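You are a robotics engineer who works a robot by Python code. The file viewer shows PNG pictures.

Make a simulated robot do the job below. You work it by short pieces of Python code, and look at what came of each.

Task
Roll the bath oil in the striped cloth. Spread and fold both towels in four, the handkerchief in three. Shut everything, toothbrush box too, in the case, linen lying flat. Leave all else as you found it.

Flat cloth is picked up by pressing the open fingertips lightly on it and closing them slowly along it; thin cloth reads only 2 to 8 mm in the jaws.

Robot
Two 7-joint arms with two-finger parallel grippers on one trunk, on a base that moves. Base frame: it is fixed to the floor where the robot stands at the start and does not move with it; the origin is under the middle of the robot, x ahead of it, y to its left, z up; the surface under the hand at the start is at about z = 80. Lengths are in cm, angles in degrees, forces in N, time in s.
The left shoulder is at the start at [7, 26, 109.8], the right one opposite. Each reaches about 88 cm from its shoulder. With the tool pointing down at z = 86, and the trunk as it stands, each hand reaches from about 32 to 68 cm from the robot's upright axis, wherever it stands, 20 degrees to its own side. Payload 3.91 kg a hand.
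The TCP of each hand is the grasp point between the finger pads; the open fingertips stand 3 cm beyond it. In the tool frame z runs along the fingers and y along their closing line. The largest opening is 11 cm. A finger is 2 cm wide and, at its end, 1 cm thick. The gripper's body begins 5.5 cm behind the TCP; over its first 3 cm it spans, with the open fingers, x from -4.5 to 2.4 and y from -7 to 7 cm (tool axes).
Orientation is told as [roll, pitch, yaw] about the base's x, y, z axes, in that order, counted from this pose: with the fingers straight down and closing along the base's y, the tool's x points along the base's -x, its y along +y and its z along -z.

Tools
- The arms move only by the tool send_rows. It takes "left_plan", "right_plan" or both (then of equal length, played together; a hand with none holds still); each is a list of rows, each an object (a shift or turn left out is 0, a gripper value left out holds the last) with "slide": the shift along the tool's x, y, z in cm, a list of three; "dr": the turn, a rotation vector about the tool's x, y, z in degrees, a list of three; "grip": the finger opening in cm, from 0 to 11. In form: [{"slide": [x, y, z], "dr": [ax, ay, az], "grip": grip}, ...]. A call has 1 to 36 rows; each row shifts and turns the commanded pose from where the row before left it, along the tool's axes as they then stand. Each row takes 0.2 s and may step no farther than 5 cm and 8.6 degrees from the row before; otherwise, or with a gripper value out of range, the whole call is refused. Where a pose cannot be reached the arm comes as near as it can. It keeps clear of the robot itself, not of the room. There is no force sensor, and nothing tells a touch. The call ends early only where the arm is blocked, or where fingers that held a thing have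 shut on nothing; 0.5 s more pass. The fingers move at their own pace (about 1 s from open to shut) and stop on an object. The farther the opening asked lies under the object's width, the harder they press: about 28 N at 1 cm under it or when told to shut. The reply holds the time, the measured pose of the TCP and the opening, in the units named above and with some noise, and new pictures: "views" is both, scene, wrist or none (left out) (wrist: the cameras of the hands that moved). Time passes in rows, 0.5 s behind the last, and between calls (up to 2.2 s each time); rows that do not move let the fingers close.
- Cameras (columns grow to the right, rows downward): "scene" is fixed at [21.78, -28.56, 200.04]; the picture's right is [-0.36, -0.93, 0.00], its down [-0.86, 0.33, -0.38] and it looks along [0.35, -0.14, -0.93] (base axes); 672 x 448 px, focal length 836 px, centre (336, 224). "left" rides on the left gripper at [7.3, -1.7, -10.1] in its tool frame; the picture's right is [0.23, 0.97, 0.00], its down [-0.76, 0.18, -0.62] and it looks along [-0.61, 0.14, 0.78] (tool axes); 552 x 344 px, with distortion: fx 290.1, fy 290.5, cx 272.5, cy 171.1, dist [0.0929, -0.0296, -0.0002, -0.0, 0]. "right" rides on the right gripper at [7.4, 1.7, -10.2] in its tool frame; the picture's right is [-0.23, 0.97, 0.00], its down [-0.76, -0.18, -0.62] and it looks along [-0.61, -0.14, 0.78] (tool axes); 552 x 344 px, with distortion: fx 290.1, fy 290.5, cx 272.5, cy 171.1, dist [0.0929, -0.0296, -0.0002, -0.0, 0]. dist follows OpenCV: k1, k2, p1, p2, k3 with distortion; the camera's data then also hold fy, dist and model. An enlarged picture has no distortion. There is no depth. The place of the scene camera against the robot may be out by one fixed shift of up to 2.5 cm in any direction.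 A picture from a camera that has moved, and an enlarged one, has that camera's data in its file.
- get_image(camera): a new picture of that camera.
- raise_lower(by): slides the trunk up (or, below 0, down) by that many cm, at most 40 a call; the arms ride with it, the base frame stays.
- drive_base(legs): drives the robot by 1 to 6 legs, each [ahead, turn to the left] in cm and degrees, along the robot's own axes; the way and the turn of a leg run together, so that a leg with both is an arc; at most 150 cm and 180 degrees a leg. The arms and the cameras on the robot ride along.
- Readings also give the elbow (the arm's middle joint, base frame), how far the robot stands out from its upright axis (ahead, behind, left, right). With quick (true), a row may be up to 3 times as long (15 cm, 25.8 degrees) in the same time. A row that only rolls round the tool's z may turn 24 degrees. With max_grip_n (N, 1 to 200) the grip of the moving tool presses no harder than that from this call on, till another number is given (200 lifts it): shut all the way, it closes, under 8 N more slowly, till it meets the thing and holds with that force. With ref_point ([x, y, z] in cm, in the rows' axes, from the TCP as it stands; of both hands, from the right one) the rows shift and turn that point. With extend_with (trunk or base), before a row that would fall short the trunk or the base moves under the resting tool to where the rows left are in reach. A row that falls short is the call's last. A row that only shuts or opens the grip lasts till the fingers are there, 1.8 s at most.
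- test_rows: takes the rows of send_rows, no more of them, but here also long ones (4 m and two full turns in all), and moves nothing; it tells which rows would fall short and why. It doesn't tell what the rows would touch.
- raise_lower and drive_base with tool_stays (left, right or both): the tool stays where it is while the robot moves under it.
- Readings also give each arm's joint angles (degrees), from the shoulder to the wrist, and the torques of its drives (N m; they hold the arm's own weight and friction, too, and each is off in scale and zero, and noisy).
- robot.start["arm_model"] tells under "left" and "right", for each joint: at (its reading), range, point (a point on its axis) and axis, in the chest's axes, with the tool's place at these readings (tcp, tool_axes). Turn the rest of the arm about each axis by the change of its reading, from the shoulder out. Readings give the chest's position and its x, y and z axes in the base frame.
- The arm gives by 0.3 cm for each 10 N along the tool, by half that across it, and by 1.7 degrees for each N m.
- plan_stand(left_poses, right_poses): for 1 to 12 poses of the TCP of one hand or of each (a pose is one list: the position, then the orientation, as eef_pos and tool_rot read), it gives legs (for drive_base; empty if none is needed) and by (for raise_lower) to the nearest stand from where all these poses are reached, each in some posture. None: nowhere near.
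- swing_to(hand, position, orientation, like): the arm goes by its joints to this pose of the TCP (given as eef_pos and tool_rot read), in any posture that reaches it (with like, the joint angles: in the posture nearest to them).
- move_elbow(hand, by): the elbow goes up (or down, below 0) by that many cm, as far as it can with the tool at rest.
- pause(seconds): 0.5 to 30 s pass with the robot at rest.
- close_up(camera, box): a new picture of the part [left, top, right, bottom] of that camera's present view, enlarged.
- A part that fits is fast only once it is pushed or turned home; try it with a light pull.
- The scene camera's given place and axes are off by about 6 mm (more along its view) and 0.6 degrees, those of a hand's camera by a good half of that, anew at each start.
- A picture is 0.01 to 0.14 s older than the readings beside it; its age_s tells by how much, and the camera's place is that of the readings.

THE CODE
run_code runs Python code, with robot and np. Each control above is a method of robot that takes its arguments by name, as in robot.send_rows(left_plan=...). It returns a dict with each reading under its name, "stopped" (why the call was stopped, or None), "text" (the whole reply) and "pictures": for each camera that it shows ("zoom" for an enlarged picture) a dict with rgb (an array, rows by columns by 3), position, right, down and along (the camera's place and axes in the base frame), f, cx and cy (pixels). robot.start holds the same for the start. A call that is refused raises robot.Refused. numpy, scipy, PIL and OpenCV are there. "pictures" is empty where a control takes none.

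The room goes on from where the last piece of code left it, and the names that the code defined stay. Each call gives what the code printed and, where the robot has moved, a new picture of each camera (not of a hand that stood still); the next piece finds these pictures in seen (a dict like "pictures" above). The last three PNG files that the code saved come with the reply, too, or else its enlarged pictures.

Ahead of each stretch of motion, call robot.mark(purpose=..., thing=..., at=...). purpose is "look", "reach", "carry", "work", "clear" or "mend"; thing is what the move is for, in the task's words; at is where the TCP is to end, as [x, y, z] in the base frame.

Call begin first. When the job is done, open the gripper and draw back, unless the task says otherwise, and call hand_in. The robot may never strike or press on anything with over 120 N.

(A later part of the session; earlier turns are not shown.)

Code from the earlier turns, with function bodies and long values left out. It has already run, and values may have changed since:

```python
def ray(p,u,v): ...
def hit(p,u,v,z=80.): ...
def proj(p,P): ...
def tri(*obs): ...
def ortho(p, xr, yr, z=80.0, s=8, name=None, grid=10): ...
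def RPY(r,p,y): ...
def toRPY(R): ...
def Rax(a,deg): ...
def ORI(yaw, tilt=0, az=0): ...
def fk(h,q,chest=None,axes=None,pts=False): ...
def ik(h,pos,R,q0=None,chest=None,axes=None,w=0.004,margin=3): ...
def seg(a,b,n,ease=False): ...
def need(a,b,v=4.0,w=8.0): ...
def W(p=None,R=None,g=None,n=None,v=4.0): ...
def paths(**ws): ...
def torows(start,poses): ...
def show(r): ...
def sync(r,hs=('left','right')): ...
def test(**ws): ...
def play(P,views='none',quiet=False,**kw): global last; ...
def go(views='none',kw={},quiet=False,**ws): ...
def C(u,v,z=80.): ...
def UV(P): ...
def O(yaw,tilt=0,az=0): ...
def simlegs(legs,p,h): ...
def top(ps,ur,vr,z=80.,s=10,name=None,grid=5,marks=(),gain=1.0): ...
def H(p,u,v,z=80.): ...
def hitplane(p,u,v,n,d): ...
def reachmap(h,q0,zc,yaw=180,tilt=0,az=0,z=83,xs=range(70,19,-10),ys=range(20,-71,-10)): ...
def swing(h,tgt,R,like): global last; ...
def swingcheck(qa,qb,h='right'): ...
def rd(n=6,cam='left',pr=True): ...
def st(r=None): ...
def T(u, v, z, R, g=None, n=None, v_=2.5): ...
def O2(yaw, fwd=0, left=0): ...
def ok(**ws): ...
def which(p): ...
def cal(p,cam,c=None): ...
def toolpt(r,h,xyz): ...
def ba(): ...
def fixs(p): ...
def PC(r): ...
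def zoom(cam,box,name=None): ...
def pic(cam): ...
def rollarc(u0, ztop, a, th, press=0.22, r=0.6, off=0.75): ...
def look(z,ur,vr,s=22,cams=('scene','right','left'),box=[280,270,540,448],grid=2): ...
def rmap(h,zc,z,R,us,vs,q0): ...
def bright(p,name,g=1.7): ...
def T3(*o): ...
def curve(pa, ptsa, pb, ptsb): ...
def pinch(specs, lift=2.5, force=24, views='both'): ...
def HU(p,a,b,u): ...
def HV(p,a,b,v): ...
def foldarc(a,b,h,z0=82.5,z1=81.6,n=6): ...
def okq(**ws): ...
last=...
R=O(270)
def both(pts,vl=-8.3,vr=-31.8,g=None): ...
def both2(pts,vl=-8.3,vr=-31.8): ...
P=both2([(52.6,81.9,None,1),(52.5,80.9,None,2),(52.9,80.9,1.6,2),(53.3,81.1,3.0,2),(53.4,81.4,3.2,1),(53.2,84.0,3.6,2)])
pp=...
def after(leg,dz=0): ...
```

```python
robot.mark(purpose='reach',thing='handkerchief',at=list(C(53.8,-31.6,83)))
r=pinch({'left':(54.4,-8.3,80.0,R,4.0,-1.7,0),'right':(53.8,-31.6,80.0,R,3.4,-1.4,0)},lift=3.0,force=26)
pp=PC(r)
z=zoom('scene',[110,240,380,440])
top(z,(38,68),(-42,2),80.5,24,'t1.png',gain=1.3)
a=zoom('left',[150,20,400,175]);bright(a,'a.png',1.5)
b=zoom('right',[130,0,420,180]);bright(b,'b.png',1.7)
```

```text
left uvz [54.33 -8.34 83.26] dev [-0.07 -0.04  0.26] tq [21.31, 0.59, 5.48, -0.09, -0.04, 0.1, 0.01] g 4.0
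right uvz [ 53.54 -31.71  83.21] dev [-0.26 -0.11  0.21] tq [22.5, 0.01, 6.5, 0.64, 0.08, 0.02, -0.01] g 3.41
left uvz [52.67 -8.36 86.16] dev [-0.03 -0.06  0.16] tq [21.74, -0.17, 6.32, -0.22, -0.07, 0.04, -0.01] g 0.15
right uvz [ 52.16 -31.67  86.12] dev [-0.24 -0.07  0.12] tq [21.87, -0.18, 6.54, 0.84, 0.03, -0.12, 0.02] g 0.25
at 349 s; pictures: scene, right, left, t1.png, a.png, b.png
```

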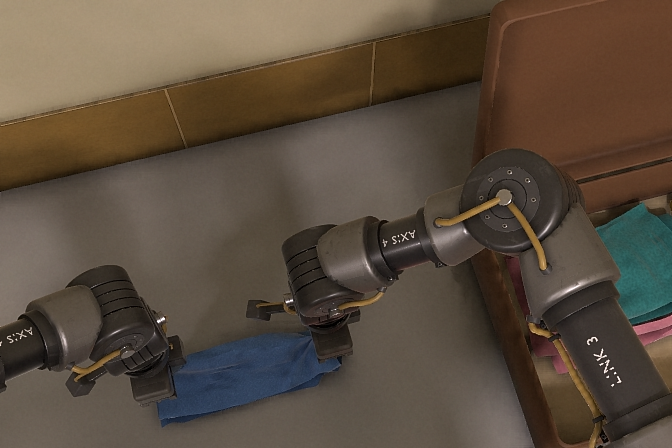

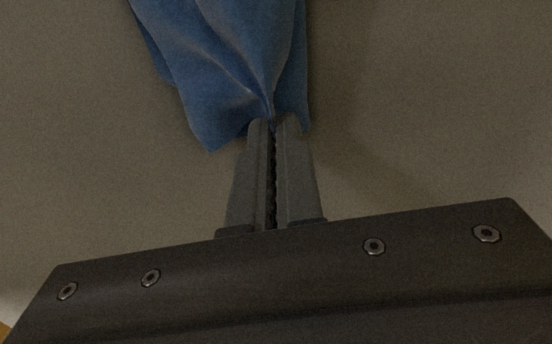

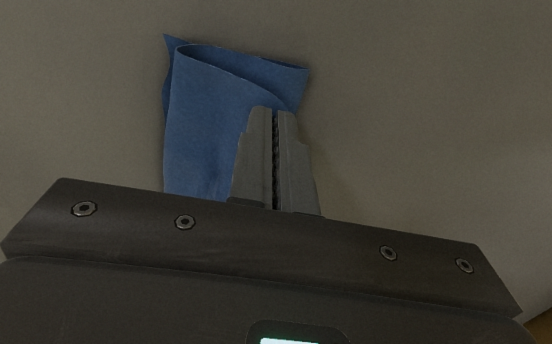

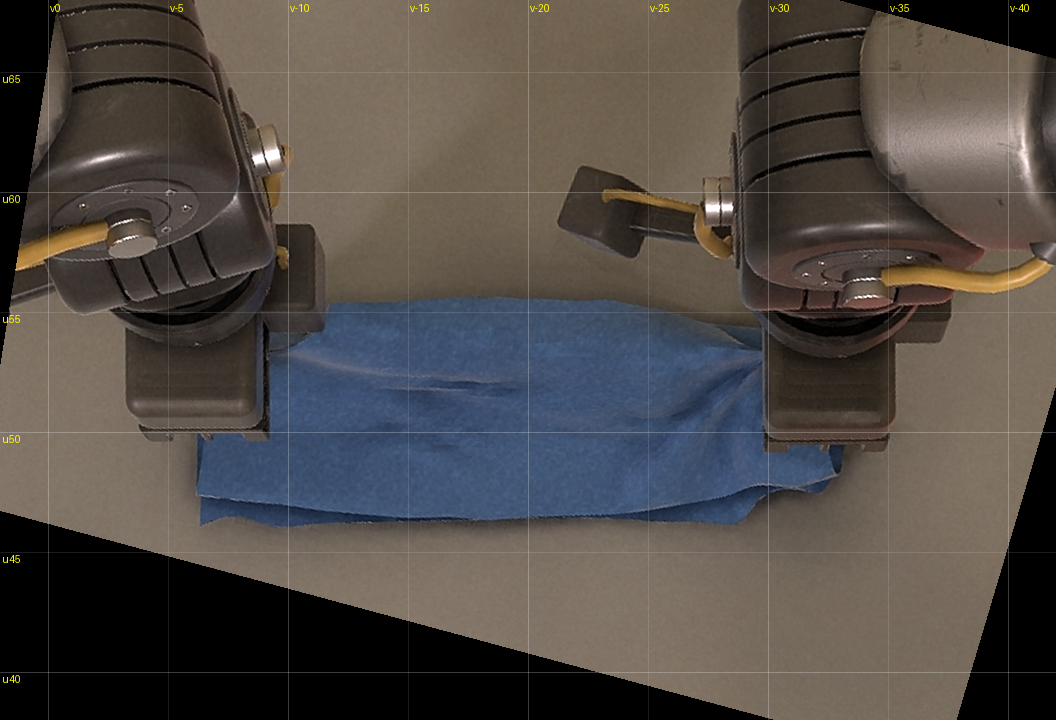

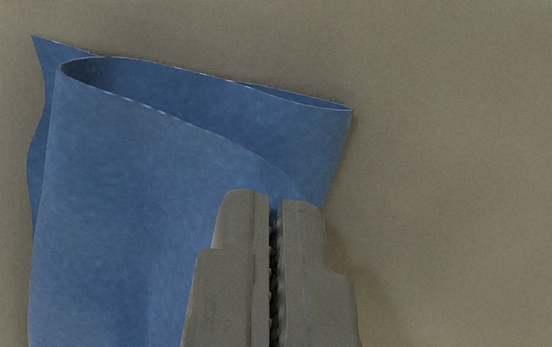

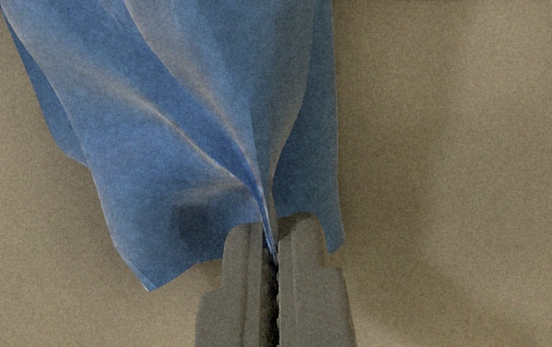

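```python
P=dict(left=[T(51.3,-8.1,80.6,R,n=3),T(52.4,-8.1,80.6,R,3.3,n=4)],right=[T(51.1,-31.7,80.6,R,n=3),T(52.25,-31.7,80.6,R,3.3,n=4)])
if ok(**P):
    robot.mark(purpose='mend',thing='handkerchief',at=list(C(52.25,-31.7,83)))
    r=go(views='both',quiet=True,**P);st()
    pp=PC(r)
    z=zoom('scene',[110,240,380,440])
    top(z,(38,68),(-42,2),80.5,24,'t1.png',gain=1.3)
    a=zoom('left',[170,30,370,155]);bright(a,'a.png',1.6)
    b=zoom('right',[150,20,390,170]);bright(b,'b.png',1.8)
```

```text
left uvz [52.33 -8.11 83.79] dev [-0.07 -0.01  0.19] tq [21.53, 0.38, 5.89, -0.15, 0.03, 0.02, -0.02] g 3.32
right uvz [ 52.04 -31.68  83.79] dev [-0.21  0.02  0.19] tq [22.48, -0.02, 6.6, 1.34, 0.08, -0.13, 0.08] g 3.32
at 351 s; pictures: scene, right, left, t1.png, a.png, b.png
```

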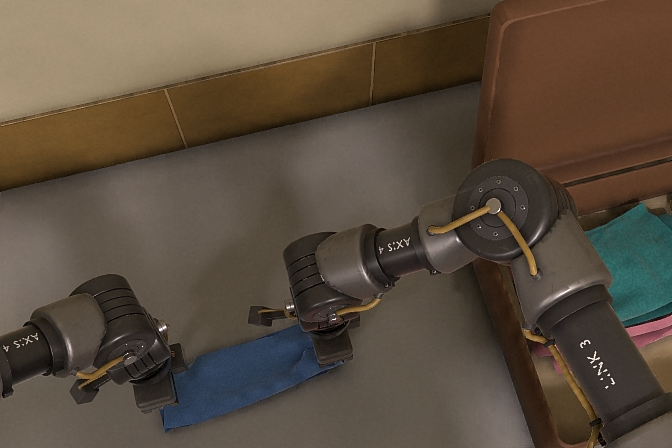

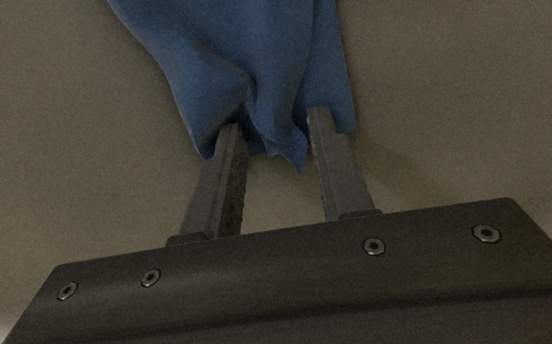

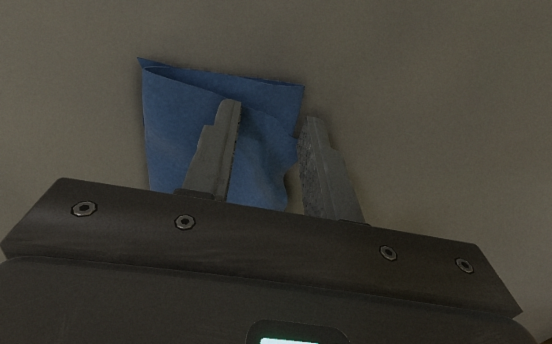

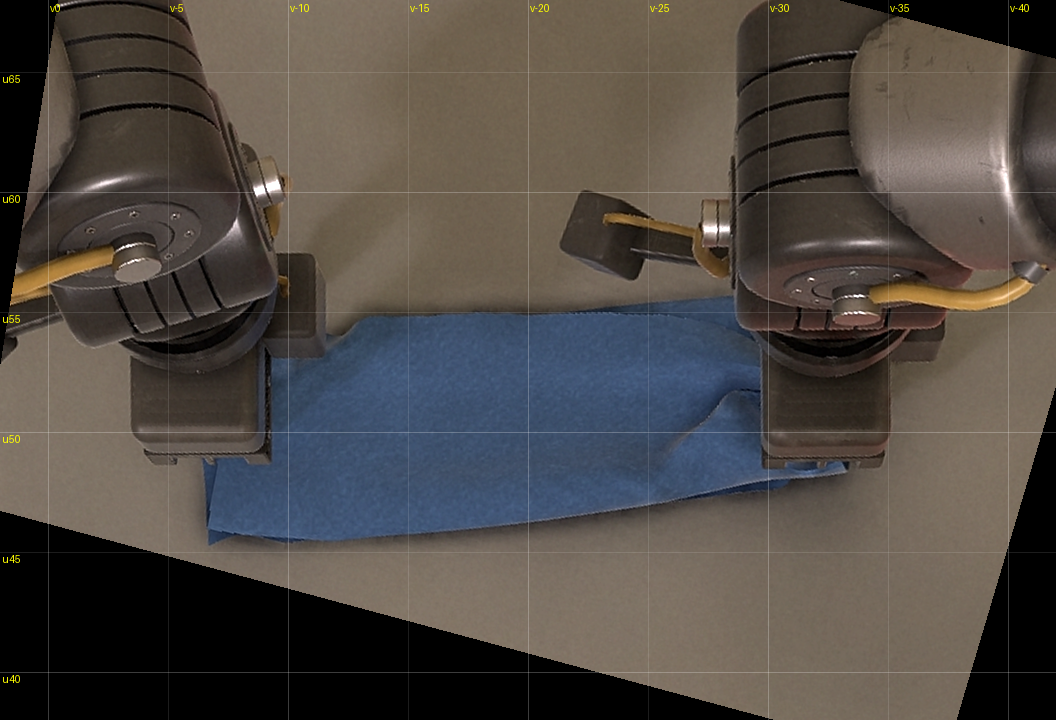

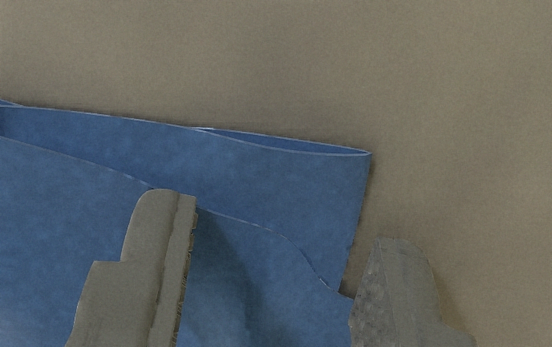

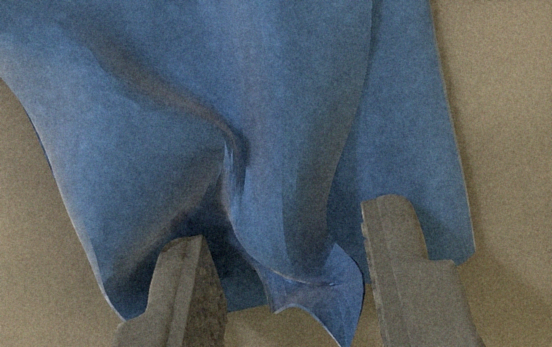

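```python
top(pp['left'],(43,59),(-18,-2),80.4,50,'t2.png',gain=1.6,grid=1)
top(pp['right'],(43,59),(-38,-22),80.4,50,'t3.png',gain=1.9,grid=1)
a=zoom('left',[200,80,380,200]);bright(a,'a.png',1.8)
```

```text
at 351 s; pictures: t2.png, t3.png, a.png
```

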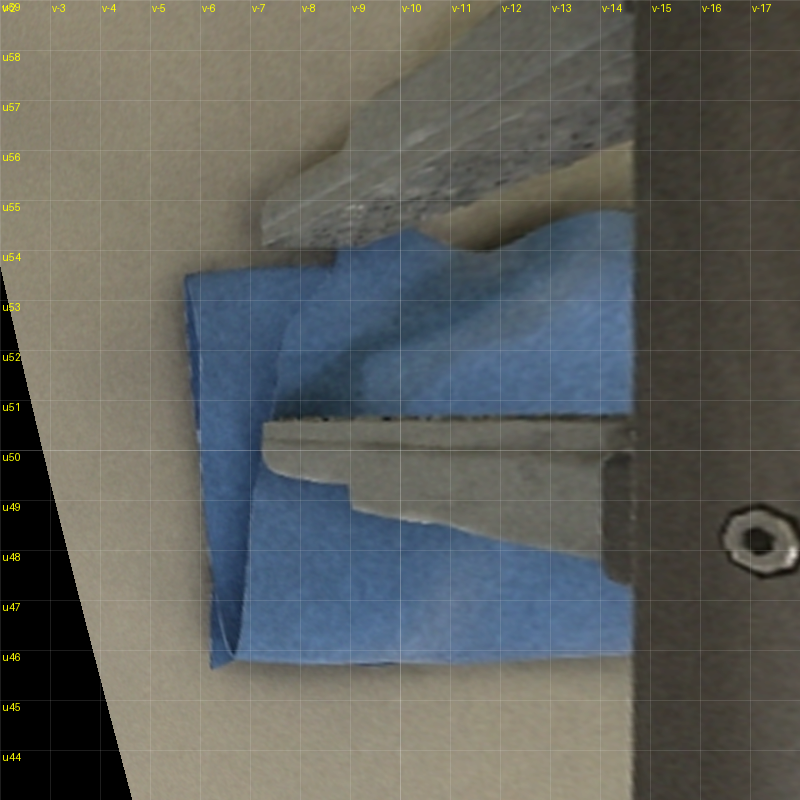

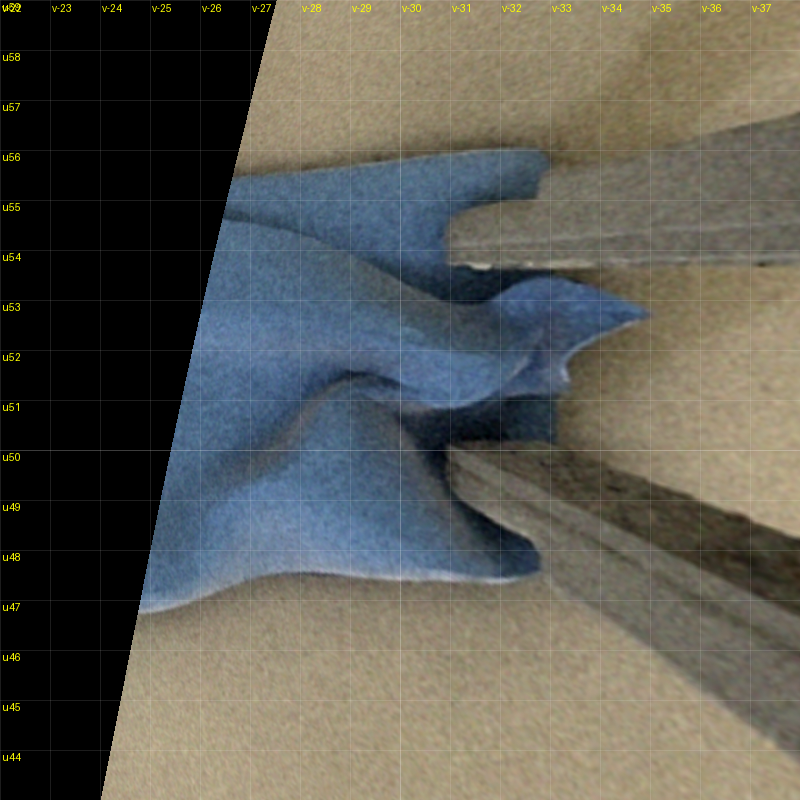

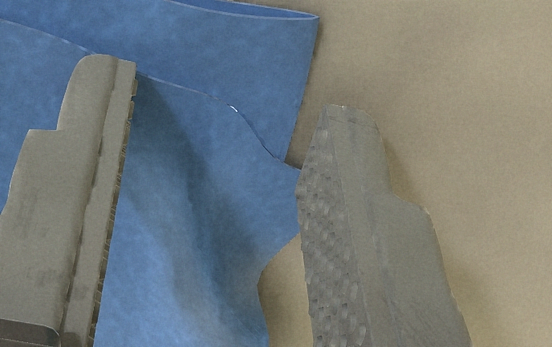

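```python
A=dict(left=[T(52.3,-7.9,80.9,R,n=1),T(52.2,-7.9,80.9,R,n=1),T(52.2,-7.9,79.75,R,n=2)],right=[T(52.8,-31.6,81.3,R,n=1),T(53.8,-31.5,81.2,R,n=1),T(53.8,-31.5,79.75,R,n=2)])
B=dict(left=[T(51.9,-7.9,79.75,R,1.3,n=5),T(51.7,-7.9,79.75,R,0,n=1),W(n=2),T(51.7,-7.9,82.8,R,v_=1.5)],
       right=[T(53.6,-31.5,79.75,R,1.3,n=5),T(53.5,-31.5,79.75,R,0,n=1),W(n=2),T(53.2,-31.5,82.8,R,v_=1.5)])
robot.mark(purpose='reach',thing='handkerchief',at=list(C(53.5,-31.5,82.8)))
go(quiet=True,**A);st()
r=go(views='both',quiet=True,kw=dict(max_grip_n=26),**B);st()
pp=PC(r)
z=zoom('scene',[110,240,380,440])
top(z,(38,68),(-42,2),80.5,24,'t1.png',gain=1.3)
a=zoom('left',[170,30,370,155]);bright(a,'a.png',1.6)
b=zoom('right',[150,20,390,170]);bright(b,'b.png',1.8)
```

```text
left uvz [52.17 -7.89 83.24] dev [-0.03  0.01  0.49] tq [18.68, -0.15, 4.77, 0.72, -0.06, 0.22, 0.06] g 3.29
right uvz [ 53.59 -31.52  83.19] dev [-0.21 -0.02  0.44] tq [19.31, -0.61, 5.68, 1.65, 0.22, 0.24, 0.05] g 3.32
left uvz [51.72 -7.9  85.89] dev [0.02 0.   0.09] tq [21.38, -0.02, 6.04, 0.04, 0.0, -0.04, -0.01] g 0.15
right uvz [ 52.98 -31.54  85.97] dev [-0.22 -0.04  0.17] tq [22.36, -0.38, 6.53, 0.28, 0.03, -0.1, 0.04] g 0.31
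at 362 s; pictures: scene, right, left, t1.png, a.png, b.png
```

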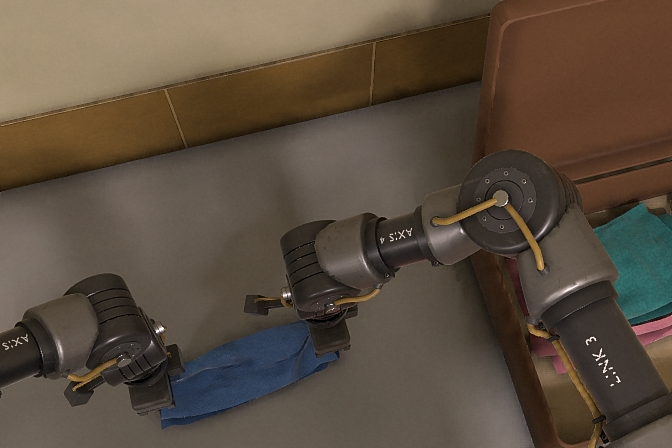

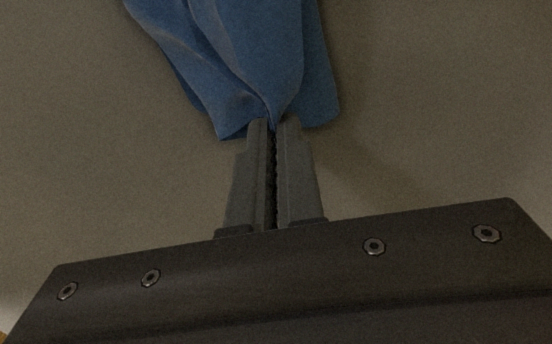

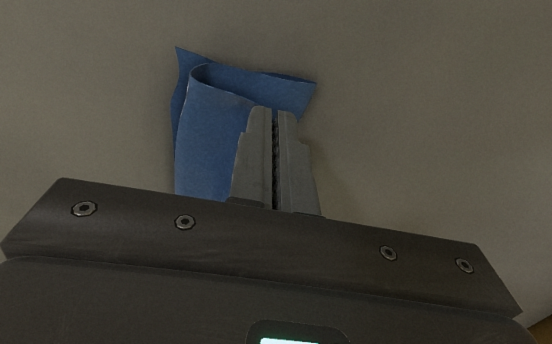

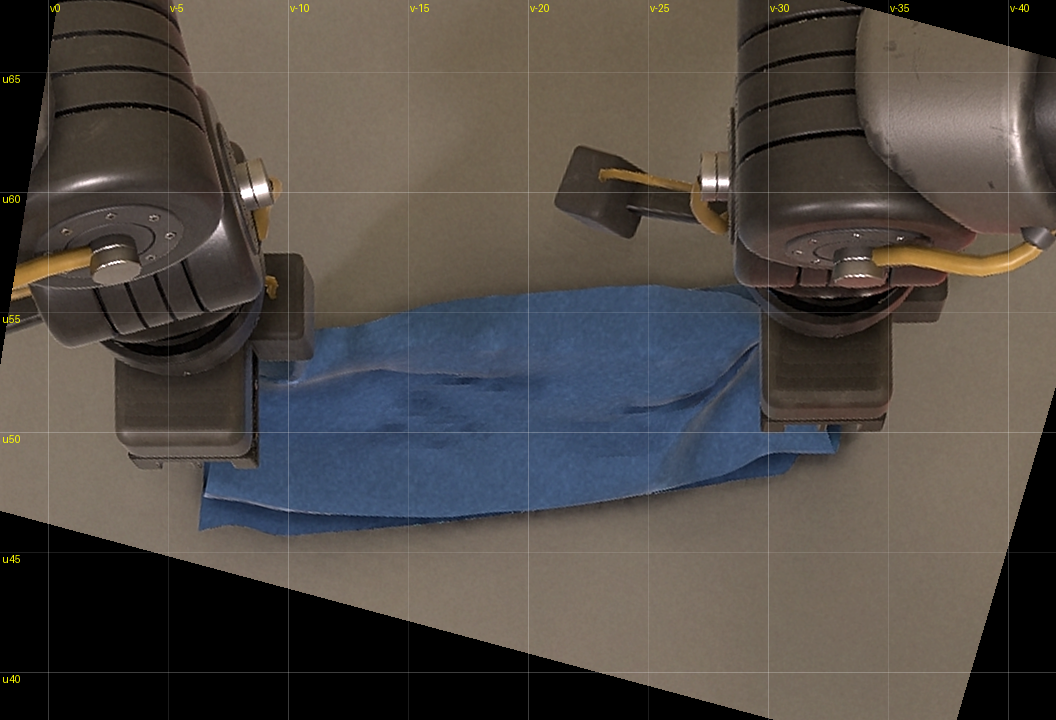

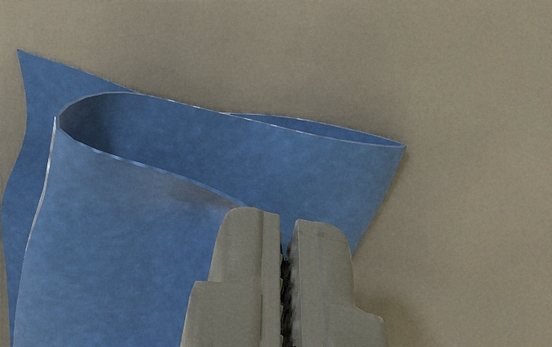

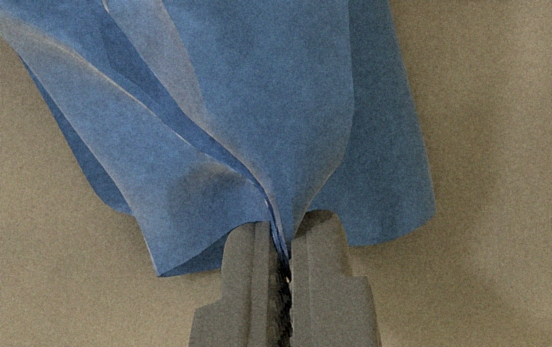

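```python
Rt=O2(270,-15,0)
for leg,dz in (([0,-40],0),([0,-40],8),([-3,-40],8),([0,-45],8)):
    c,A,mv,Rz=after(leg,dz);print(leg,dz,UV(c).round(1))
    for h,v in(('left',-62.5),('right',-86.3)):
        q=np.array(last[h+'_joint angles'])
        for u,z,RR in((33,119,R),(31,105,R),(41.5,96,R),(31,87.5,Rt),(38,81.5,R)):
            q,e,a=ik(h,C(u,v,z)-3*RR[:,2],RR,q,c,A)
            _,_,Pj=fk(h,q,c,A,True)
            print('  ',h,u,z,q.round(0),round(e,1),round(a,1),'elb',UV(Pj[3]).round(0))
print(okq(left=[T(50,-7.8,119,R)],right=[T(50,-31.8,119,R)]))
```

```text
[0, -40] 0 [  4.3 -29.4 126.2]
   left 33 119 [127. -10. -95.  85. -81.  37. 136.] 0.0 0.0 elb [ 43. -40. 148.]
   left 31 105 [ 112.  -12. -100.   94.  -73.   20.  147.] 0.0 0.0 elb [ 45. -44. 139.]
   left 41.5 96 [ 103.   -5. -112.   87.  -67.   14.  132.] 0.0 0.0 elb [ 51. -42. 133.]
   left 31 87.5 [  89.   -7. -111.   86.  -59.   12.  134.] 0.0 0.0 elb [ 50. -43. 125.]
   left 38 81.5 [  87.  -11. -121.   79.  -60.    3.  131.] 0.0 0.0 elb [ 48. -45. 123.]
   right 33 119 [ 137.   16. -143.   84.  -59.   49. -160.] 0.0 0.0 elb [  8. -77. 152.]
   right 31 105 [ 126.   22. -142.   95.  -51.   29. -151.] 0.0 0.0 elb [  9. -83. 145.]
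   right 41.5 96 [ 109.    7. -144.   69.  -46.   34. -153.] 0.0 0.0 elb [ 19. -79. 136.]
   right 31 87.5 [ 100.   10. -144.   73.  -56.   30. -158.] 0.0 0.0 elb [ 19. -81. 130.]
   right 38 81.5 [  92.   11. -140.   66.  -44.   21. -157.] 0.0 0.0 elb [ 19. -82. 125.]
[0, -40] 8 [  4.3 -29.4 134.2]
   left 33 119 [116. -10. -94.  91. -81.  25. 141.] 0.0 0.0 elb [ 46. -42. 150.]
   left 31 105 [ 101.  -13. -103.   93.  -74.   10.  146.] 0.0 0.0 elb [ 46. -45. 140.]
   left 41.5 96 [  93.   -6. -115.   82.  -66.    6.  128.] 0.0 0.0 elb [ 51. -43. 135.]
   left 31 87.5 [  80.   -9. -114.   76.  -57.    7.  126.] 0.0 0.0 elb [ 48. -43. 126.]
   left 38 81.5 [  77.  -13. -124.   66.  -57.   -0.  123.] 0.0 0.0 elb [ 46. -45. 124.]
   right 33 119 [ 128.   20. -137.   88.  -59.   36. -156.] 0.0 0.0 elb [  9. -81. 155.]
   right 31 105 [ 115.   24. -138.   94.  -51.   20. -152.] 0.0 0.0 elb [ 10. -85. 147.]
   right 41.5 96 [  99.    7. -142.   63.  -46.   29. -156.] 0.0 0.0 elb [ 20. -80. 137.]
   right 31 87.5 [  89.    8. -144.   62.  -54.   27. -161.] 0.0 0.0 elb [ 20. -81. 131.]
   right 38 81.5 [  81.    7. -140.   51.  -41.   21. -162.] 0.0 0.0 elb [ 20. -80. 126.]
[-3, -40] 8 [  1.5 -28.4 134.2]
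   left 33 119 [116.  -9. -97.  86. -81.  26. 135.] 0.0 0.0 elb [ 44. -41. 150.]
   left 31 105 [ 101.  -12. -104.   89.  -74.   11.  140.] 0.0 0.0 elb [ 44. -44. 140.]
   left 41.5 96 [  93.   -6. -116.   76.  -65.    9.  123.] 0.0 0.0 elb [ 48. -42. 135.]
   left 31 87.5 [  80.   -9. -115.   71.  -57.   11.  122.] 0.0 0.0 elb [ 46. -42. 126.]
   left 38 81.5 [  77.  -13. -125.   60.  -56.    3.  118.] 0.0 0.0 elb [ 43. -44. 124.]
   right 33 119 [ 127.   15. -142.   81.  -55.   42. -157.] 0.0 0.0 elb [  9. -79. 155.]
   right 31 105 [ 114.   19. -142.   87.  -47.   25. -153.] 0.0 0.0 elb [ 10. -83. 147.]
   right 41.5 96 [  95.    2. -144.   50.  -47.   36. -160.] 0.0 0.0 elb [ 20. -77. 135.]
   right 31 87.5 [  86.    3. -144.   48.  -59.   33. -168.] 0.0 0.0 elb [ 19. -77. 129.]
   right 38 81.5 [  77.    1. -141.   34.  -44.   30. -167.] 0.0 0.0 elb [ 19. -75. 123.]
[0, -45] 8 [  4.3 -29.4 134.2]
   left 33 119 [116.  -4. -94.  97. -80.  25. 147.] 0.0 0.0 elb [ 48. -43. 150.]
   left 31 105 [ 101.   -8. -103.   99.  -74.    9.  151.] 0.0 0.0 elb [ 48. -47. 141.]
   left 41.5 96 [  93.    0. -114.   89.  -66.    4.  133.] 0.0 0.0 elb [ 53. -44. 135.]
   left 31 87.5 [  80.   -3. -114.   83.  -56.    4.  130.] 0.0 0.0 elb [ 51. -45. 126.]
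   left 38 81.5 [  77.   -7. -123.   73.  -57.   -4.  127.] 0.0 0.0 elb [ 48. -46. 124.]
   right 33 119 [ 127.   12. -139.   83.  -55.   41. -157.] 0.0 0.0 elb [  9. -79. 155.]
   right 31 105 [ 114.   15. -140.   88.  -47.   24. -153.] 0.0 0.0 elb [ 10. -83. 147.]
   right 41.5 96 [  96.   -2. -144.   53.  -45.   35. -158.] 0.0 0.0 elb [ 20. -77. 136.]
   right 31 87.5 [  86.   -0. -144.   51.  -58.   32. -167.] 0.0 0.0 elb [ 19. -78. 129.]
   right 38 81.5 [  78.   -2. -141.   38.  -44.   28. -167.] 0.0 0.0 elb [ 19. -76. 124.]
every row is in reach
at 362 s; pictures: scene
```

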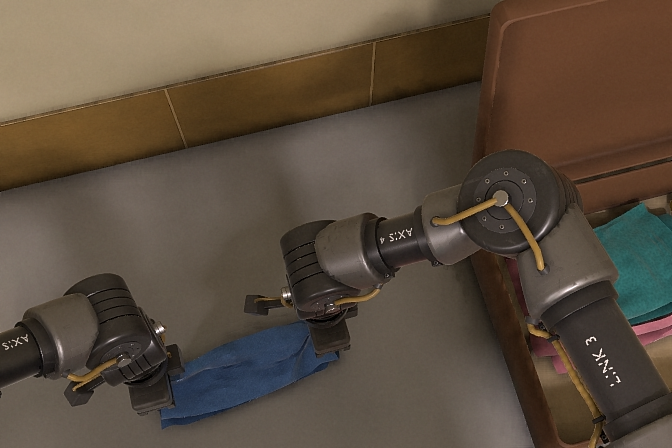

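```python
P=dict(left=[T(50.0,-7.7,92,R,v_=2.2),T(49,-7.6,101,R,v_=2.5),T(47,-7.6,108,R,v_=2.5)],right=[T(51.3,-31.6,92,R,v_=2.2),T(49.6,-31.7,101,R,v_=2.5),T(47.2,-31.7,108,R,v_=2.5)])
if ok(**P):
    robot.mark(purpose='carry',thing='handkerchief',at=list(C(47.2,-31.7,111)))
    r=go(views='both',quiet=True,**P);st()
    pp=PC(r)
    z=zoom('scene',[90,260,370,448],'z.png')
    bright(pp['left'],'a.png',1.5);bright(pp['right'],'b.png',1.7)
```

```text
left uvz [ 46.93  -7.62 111.1 ] dev [-0.07 -0.02  0.1 ] tq [18.23, -2.42, 6.08, -2.94, -0.16, 0.18, -0.02] g 0.15
right uvz [ 46.98 -31.7  111.13] dev [-0.22  0.    0.13] tq [19.23, 2.7, 6.63, -1.59, 0.05, 0.0, 0.06] g 0.31
at 366 s; pictures: scene, right, left, z.png, a.png, b.png
```

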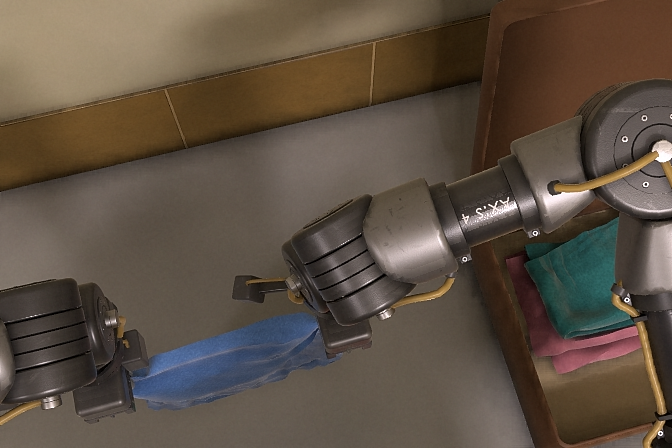

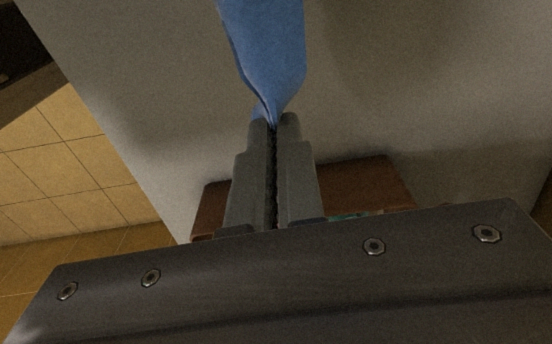

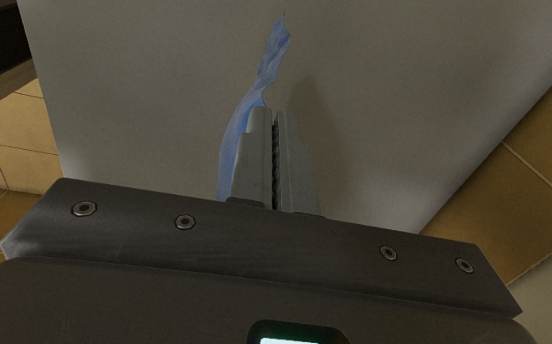

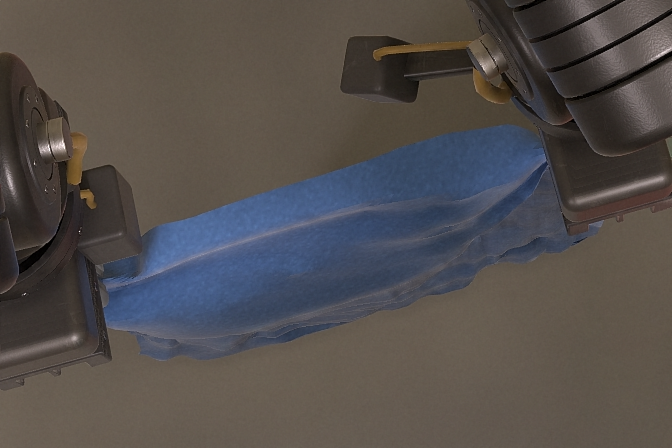

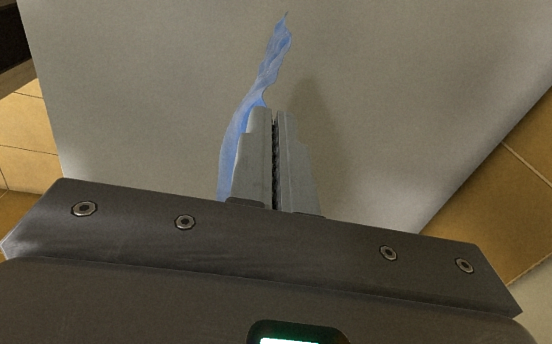

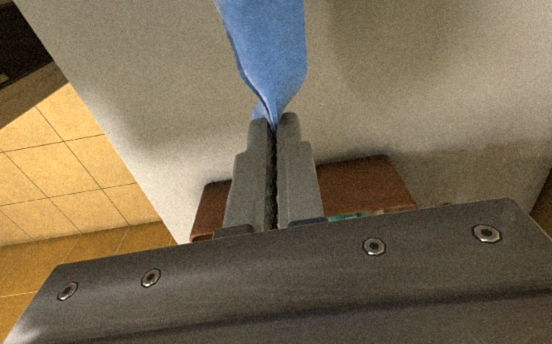

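```python
zl=zoom('left',[220,0,340,75]);bright(zl,'a.png',1.6)
z2=zoom('scene',[115,365,205,425]);bright(z2,'z.png',1.5)
z3=zoom('scene',[275,305,365,365]);bright(z3,'z3.png',1.5)
print(T3((pp['left'],286,12),(z,141,353)))
```

```text
(array([48.15, -6.  , 86.23]), [0.09, 0.09])
at 367 s; pictures: a.png, z.png, z3.png
```

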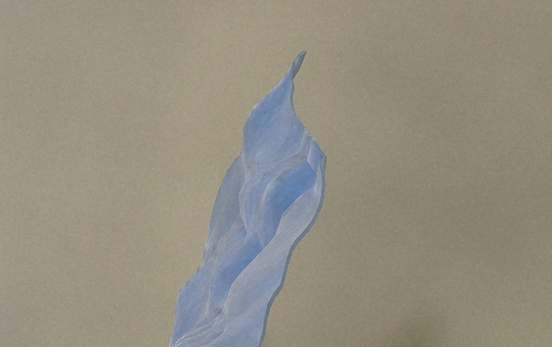

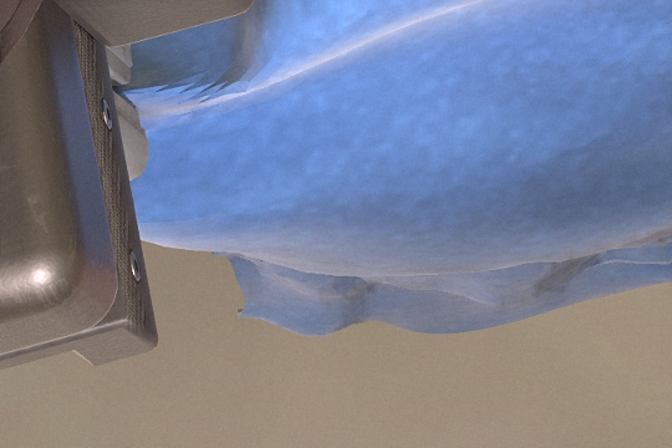

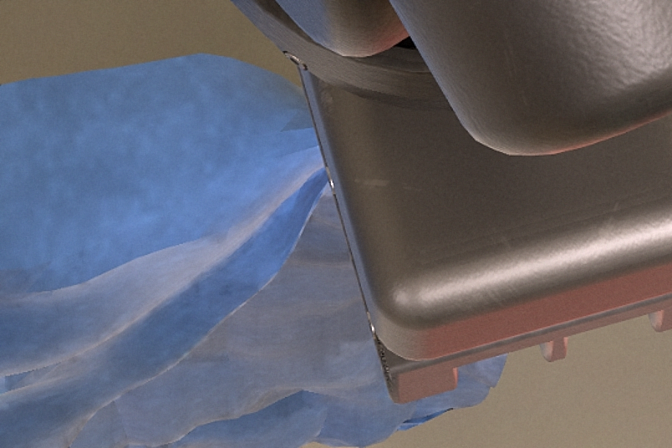

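```python
P=dict(left=[T(44,-11,118,R,v_=2.5)],right=[T(44.2,-35.3,118,R,v_=2.5)])
if ok(**P):
    robot.mark(purpose='carry',thing='handkerchief',at=list(C(33,-86.3,121)))
    r=go(quiet=True,**P)
    r=robot.drive_base(legs=[[0,-40]]);last=r;sync(r);show(r);st()
    print(r['text'][:300])
```

```text
left [41.59, -45.81, 121.13] [0.1, -0.1, -136.1] grip 0.15 dev [0. 0. 0.] 0.0 q [137.9, 28.0, -108.6, 126.2, -68.4, 36.5, 98.0] elb [51.9, -23.1, 151.3]
right [24.13, -62.71, 121.24] [0.2, -0.2, -135.9] grip 0.28 dev [0. 0. 0.] 0.0 q [132.9, 11.4, -100.2, 116.3, -68.8, 36.7, -71.8] elb [3.4, -76.0, 151.4]
t 371.9 base [0.51, -29.57, -45.7] chest [0.74, -29.72, 126.15] stopped None
left uvz [ 46.22 -41.13 121.13] dev [0. 0. 0.] tq [15.87, -1.79, 5.26, -4.45, -0.21, 0.13, -0.02] g 0.15
right uvz [ 30.66 -59.79 121.24] dev [0. 0. 0.] tq [16.28, 1.24, 5.93, -3.05, -0.05, -0.01, 0.06] g 0.28
clock: 371.9
left_eef_pos: [41.59, -45.81, 121.13]
left_tool_rot: [0.1, -0.1, -136.1]
left_grip_width: 0.15
left_joint angles: [137.9, 28.0, -108.6, 126.2, -68.4, 36.5, 98.0]
left_joint torques: [15.87, -1.79, 5.26, -4.45, -0.21, 0.13, -0.02]
left_elbow: [51.9, -23.1, 151.3]
right_eef_pos: [24.13, -
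at 372 s; pictures: scene, right, left
```

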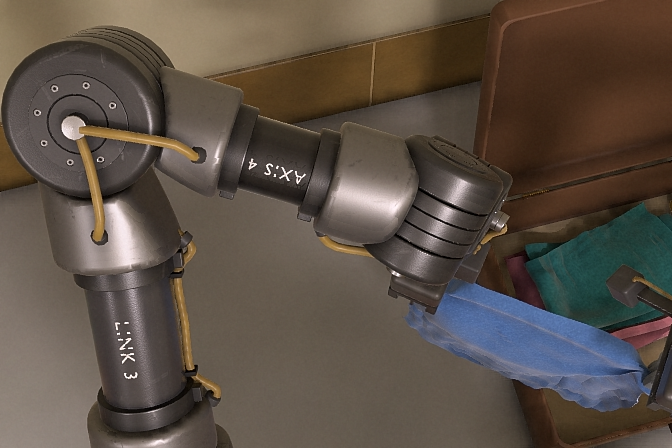

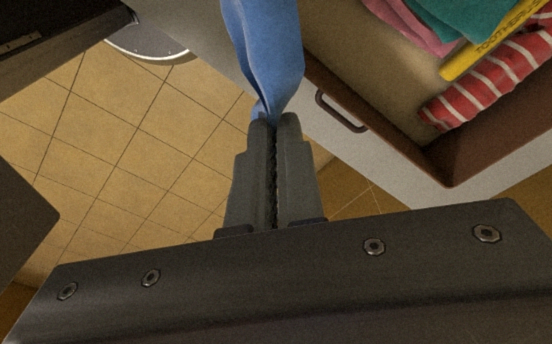

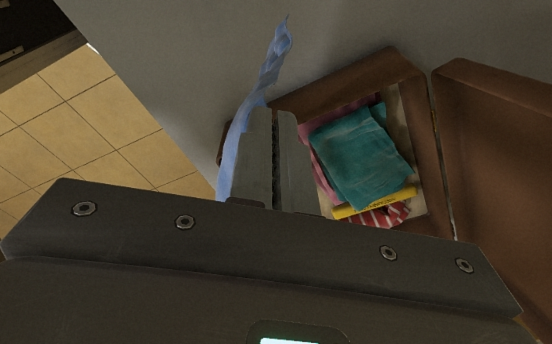

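```python
pl=pic('left');pr=pic('right');ps=pic('scene')
zr=zoom('right',[280,0,552,200]);bright(zr,'a.png',1.8)
zl=zoom('left',[260,30,552,300]);bright(zl,'b.png',1.8)
top(pr,(20,50),(-105,-65),80.7,25,'t2.png',gain=1.8)
keep1=dict(pl=pl,pr=pr,ps=ps,zr=zr,zl=zl)
```

```text
at 373 s; pictures: a.png, b.png, t2.png
```

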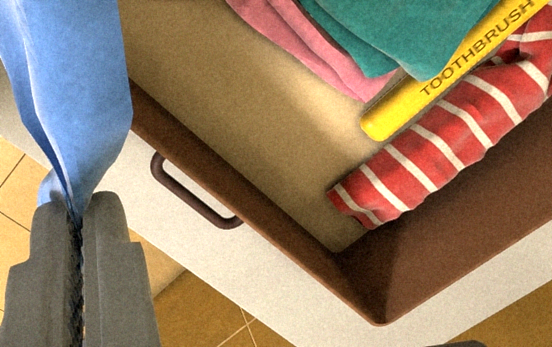

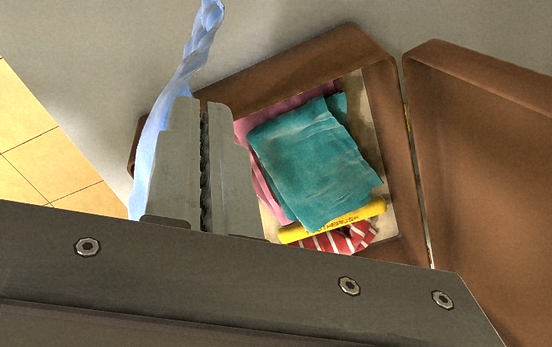

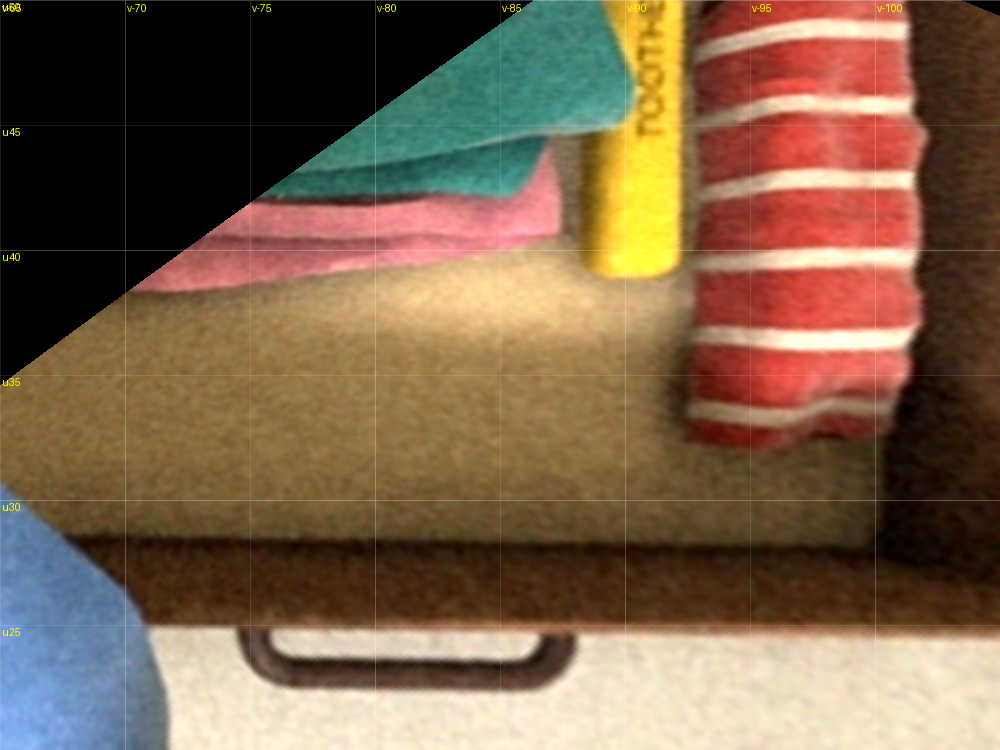

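```python
def pair(pts):
    # (uc,vc,z,yaw,sep,tilt,speed)
    L=[];Rr=[]
    for uc,vc,z,yaw,sep,tl,s in pts:
        a=np.radians(yaw-270);d=np.array([-np.sin(a),np.cos(a)])*sep/2
        RR=O2(yaw,-tl,0)
        L.append(T(uc+d[0],vc+d[1],z,RR,v_=s));Rr.append(T(uc-d[0]+0.2,vc-d[1],z,RR,v_=s))
    return dict(left=L,right=Rr)
pts=[]
for s in (0.25,0.5,0.75,1.0):
    pts.append((38.35+(32.2-38.35)*s,-50.45+(-75.1+50.45)*s,118-1.0*s,230+40*s,24.3,0,3.0))
pts+= [(32.0,-75.1,111,270,24.3,0,2.2),(31.3,-75.1,105,270,24.3,0,2.0)]
P=pair(pts)
print(P['left'][0]['p'],UV(P['left'][0]['p']))
print(okq(**P))
Q=pair(pts+[(30,-75.1,102.3,270,24.3,0,5),(41,-75.1,94,270,24.3,0,5),(30,-75.1,85,270,24.3,20,5),(35.5,-75.1,81.5,270,24.3,0,5)])
for h in Q:
    for w in Q[h]: w['v']=4.9
print(okq(**Q), len(paths(**Q)['left']))
```

```text
[ 37.74692657 -50.3867259  120.75      ] [ 42.8875     -46.09029134 120.75      ]
every row is in reach
every row is in reach 22
at 373 s; pictures: scene
```

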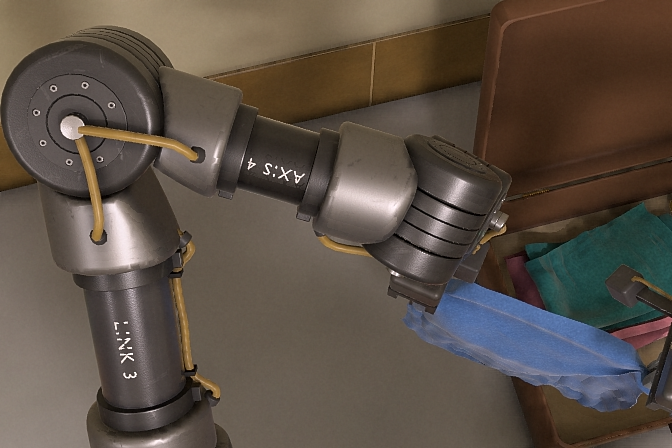

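```python
robot.mark(purpose='carry',thing='handkerchief',at=list(C(31.5,-87.3,108)))
r=go(views='both',quiet=True,**P);show(r);st()
pp=PC(r)
bright(pp['left'],'a.png',1.6);bright(pp['right'],'b.png',1.8)
z=zoom('scene',[470,290,672,448],'z.png')
```

```text
left [24.65, -65.87, 108.02] [-0.1, 0.1, -96.0] grip 0.15 dev [0.22 0.05 0.02] 0.2 q [117.7, -12.7, -108.0, 94.8, -63.3, 25.0, 148.8] elb [39.0, -47.6, 142.2]
right [22.18, -90.09, 108.07] [-0.2, -0.2, -96.1] grip 0.28 dev [0.13 0.01 0.07] 0.3 q [120.8, 24.1, -133.0, 90.2, -60.9, 27.6, -157.0] elb [-0.5, -84.7, 142.6]
t 377.9 base [0.52, -29.57, -45.7] chest [0.78, -29.65, 126.21] stopped None
left uvz [ 31.51 -62.88 108.02] dev [0.21 0.07 0.02] tq [18.7, 5.54, 6.08, -3.28, -0.14, 0.14, 0.05] g 0.15
right uvz [ 31.63 -87.22 108.07] dev [0.13 0.03 0.07] tq [22.86, -2.19, 6.19, -2.0, 0.06, -0.12, 0.13] g 0.28
at 378 s; pictures: scene, right, left, a.png, b.png, z.png
```

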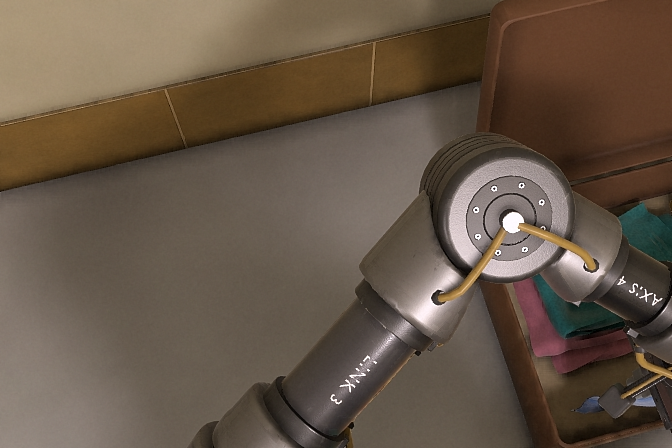

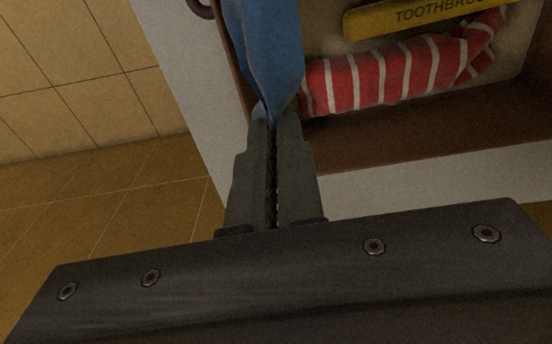

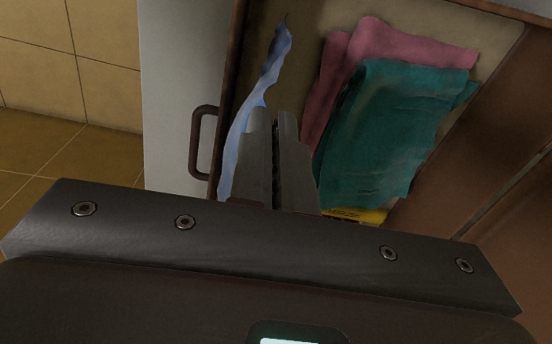

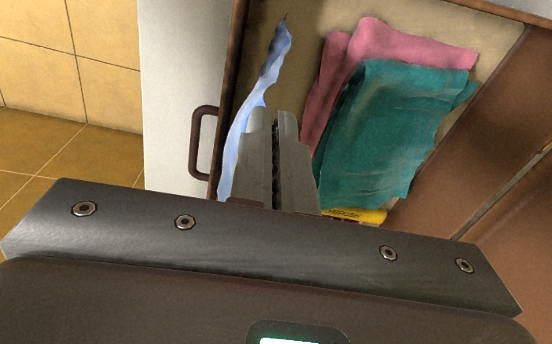

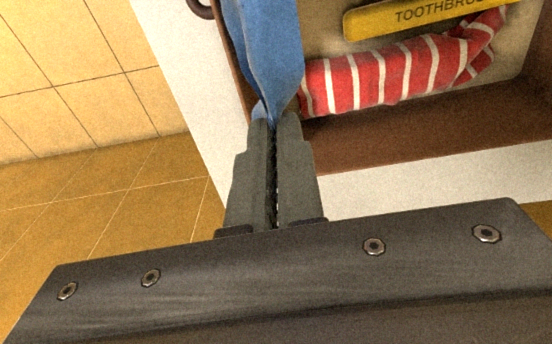

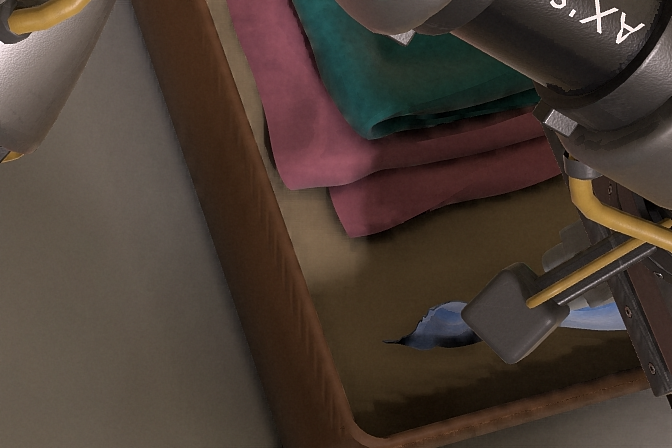

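```python
zl=zoom('left',[200,0,400,125]);bright(zl,'a.png',2.0)
bright(z,'z.png',1.8)
print('hem',T3((pp['left'],286,12),(z,384,342)))
print('pink corner',T3((pp['left'],328,32),(z,352,237)))
print('pink corner2',T3((pp['left'],364,16),(z,289,189)))
top(pp['left'],(22,46),(-80,-52),80.7,30,'t2.png',gain=2.0,grid=2)
print([H(pp['left'],x,y,92) for x,y in((240,20),(228,80),(215,170))])
```

```text
hem (array([ 32.83, -60.86,  85.12]), [0.26, 0.26])
pink corner (array([ 38.83, -62.89,  79.21]), [0.2, 0.2])
pink corner2 (array([ 41.74, -60.09,  81.19]), [0.16, 0.16])
[array([ 28.49, -61.12,  92.  ]), array([ 28.16, -66.25,  92.  ]), array([ 28.11, -77.2 ,  92.  ])]
at 378 s; pictures: a.png, z.png, t2.png
```

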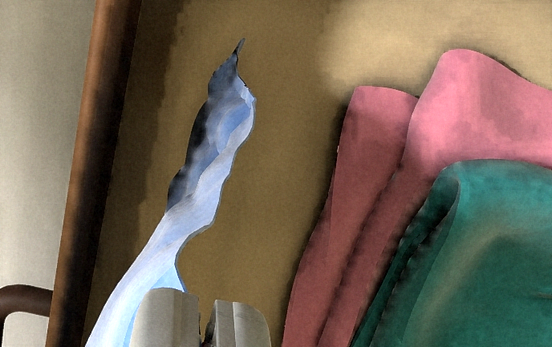

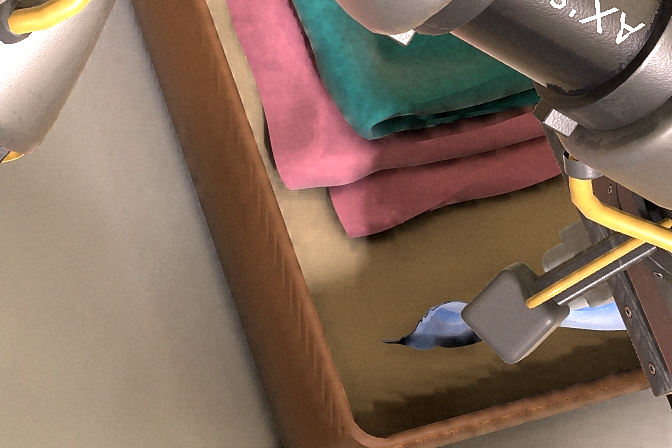

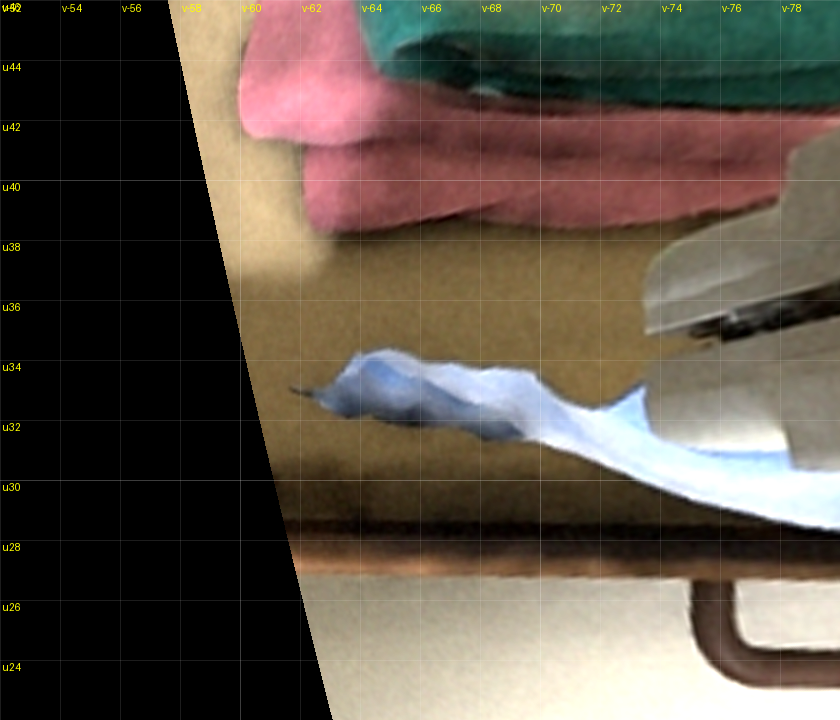

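```python
P=pair([(29.5,-75.1,104.0,270,24.3,0,1.0),(29.6,-75.1,102.8,270,24.3,0,0.8),(30.6,-75.1,101.9,270,24.3,0,1.2),(33.5,-75.1,100.0,270,24.3,0,1.6),(41.0,-75.1,94.0,270,24.3,0,1.8)])
if ok(**P):
    robot.mark(purpose='work',thing='handkerchief',at=list(C(41.2,-87.3,97)))
    r=go(views='both',quiet=True,**P);st()
    pp=PC(r)
    bright(pp['left'],'a.png',2.0);bright(pp['right'],'b.png',2.0)
    top(pp['left'],(22,46),(-84,-56),80.9,30,'t2.png',gain=2.0,grid=2)
```

```text
left uvz [ 41.21 -62.93  97.04] dev [0.21 0.02 0.04] tq [22.47, 2.81, 5.84, -2.42, -0.25, 0.09, 0.07] g 0.15
right uvz [ 41.27 -87.25  97.07] dev [0.07 0.   0.07] tq [27.23, -0.18, 4.86, -2.67, 0.06, -0.08, 0.05] g 0.28
at 382 s; pictures: scene, right, left, a.png, b.png, t2.png
```

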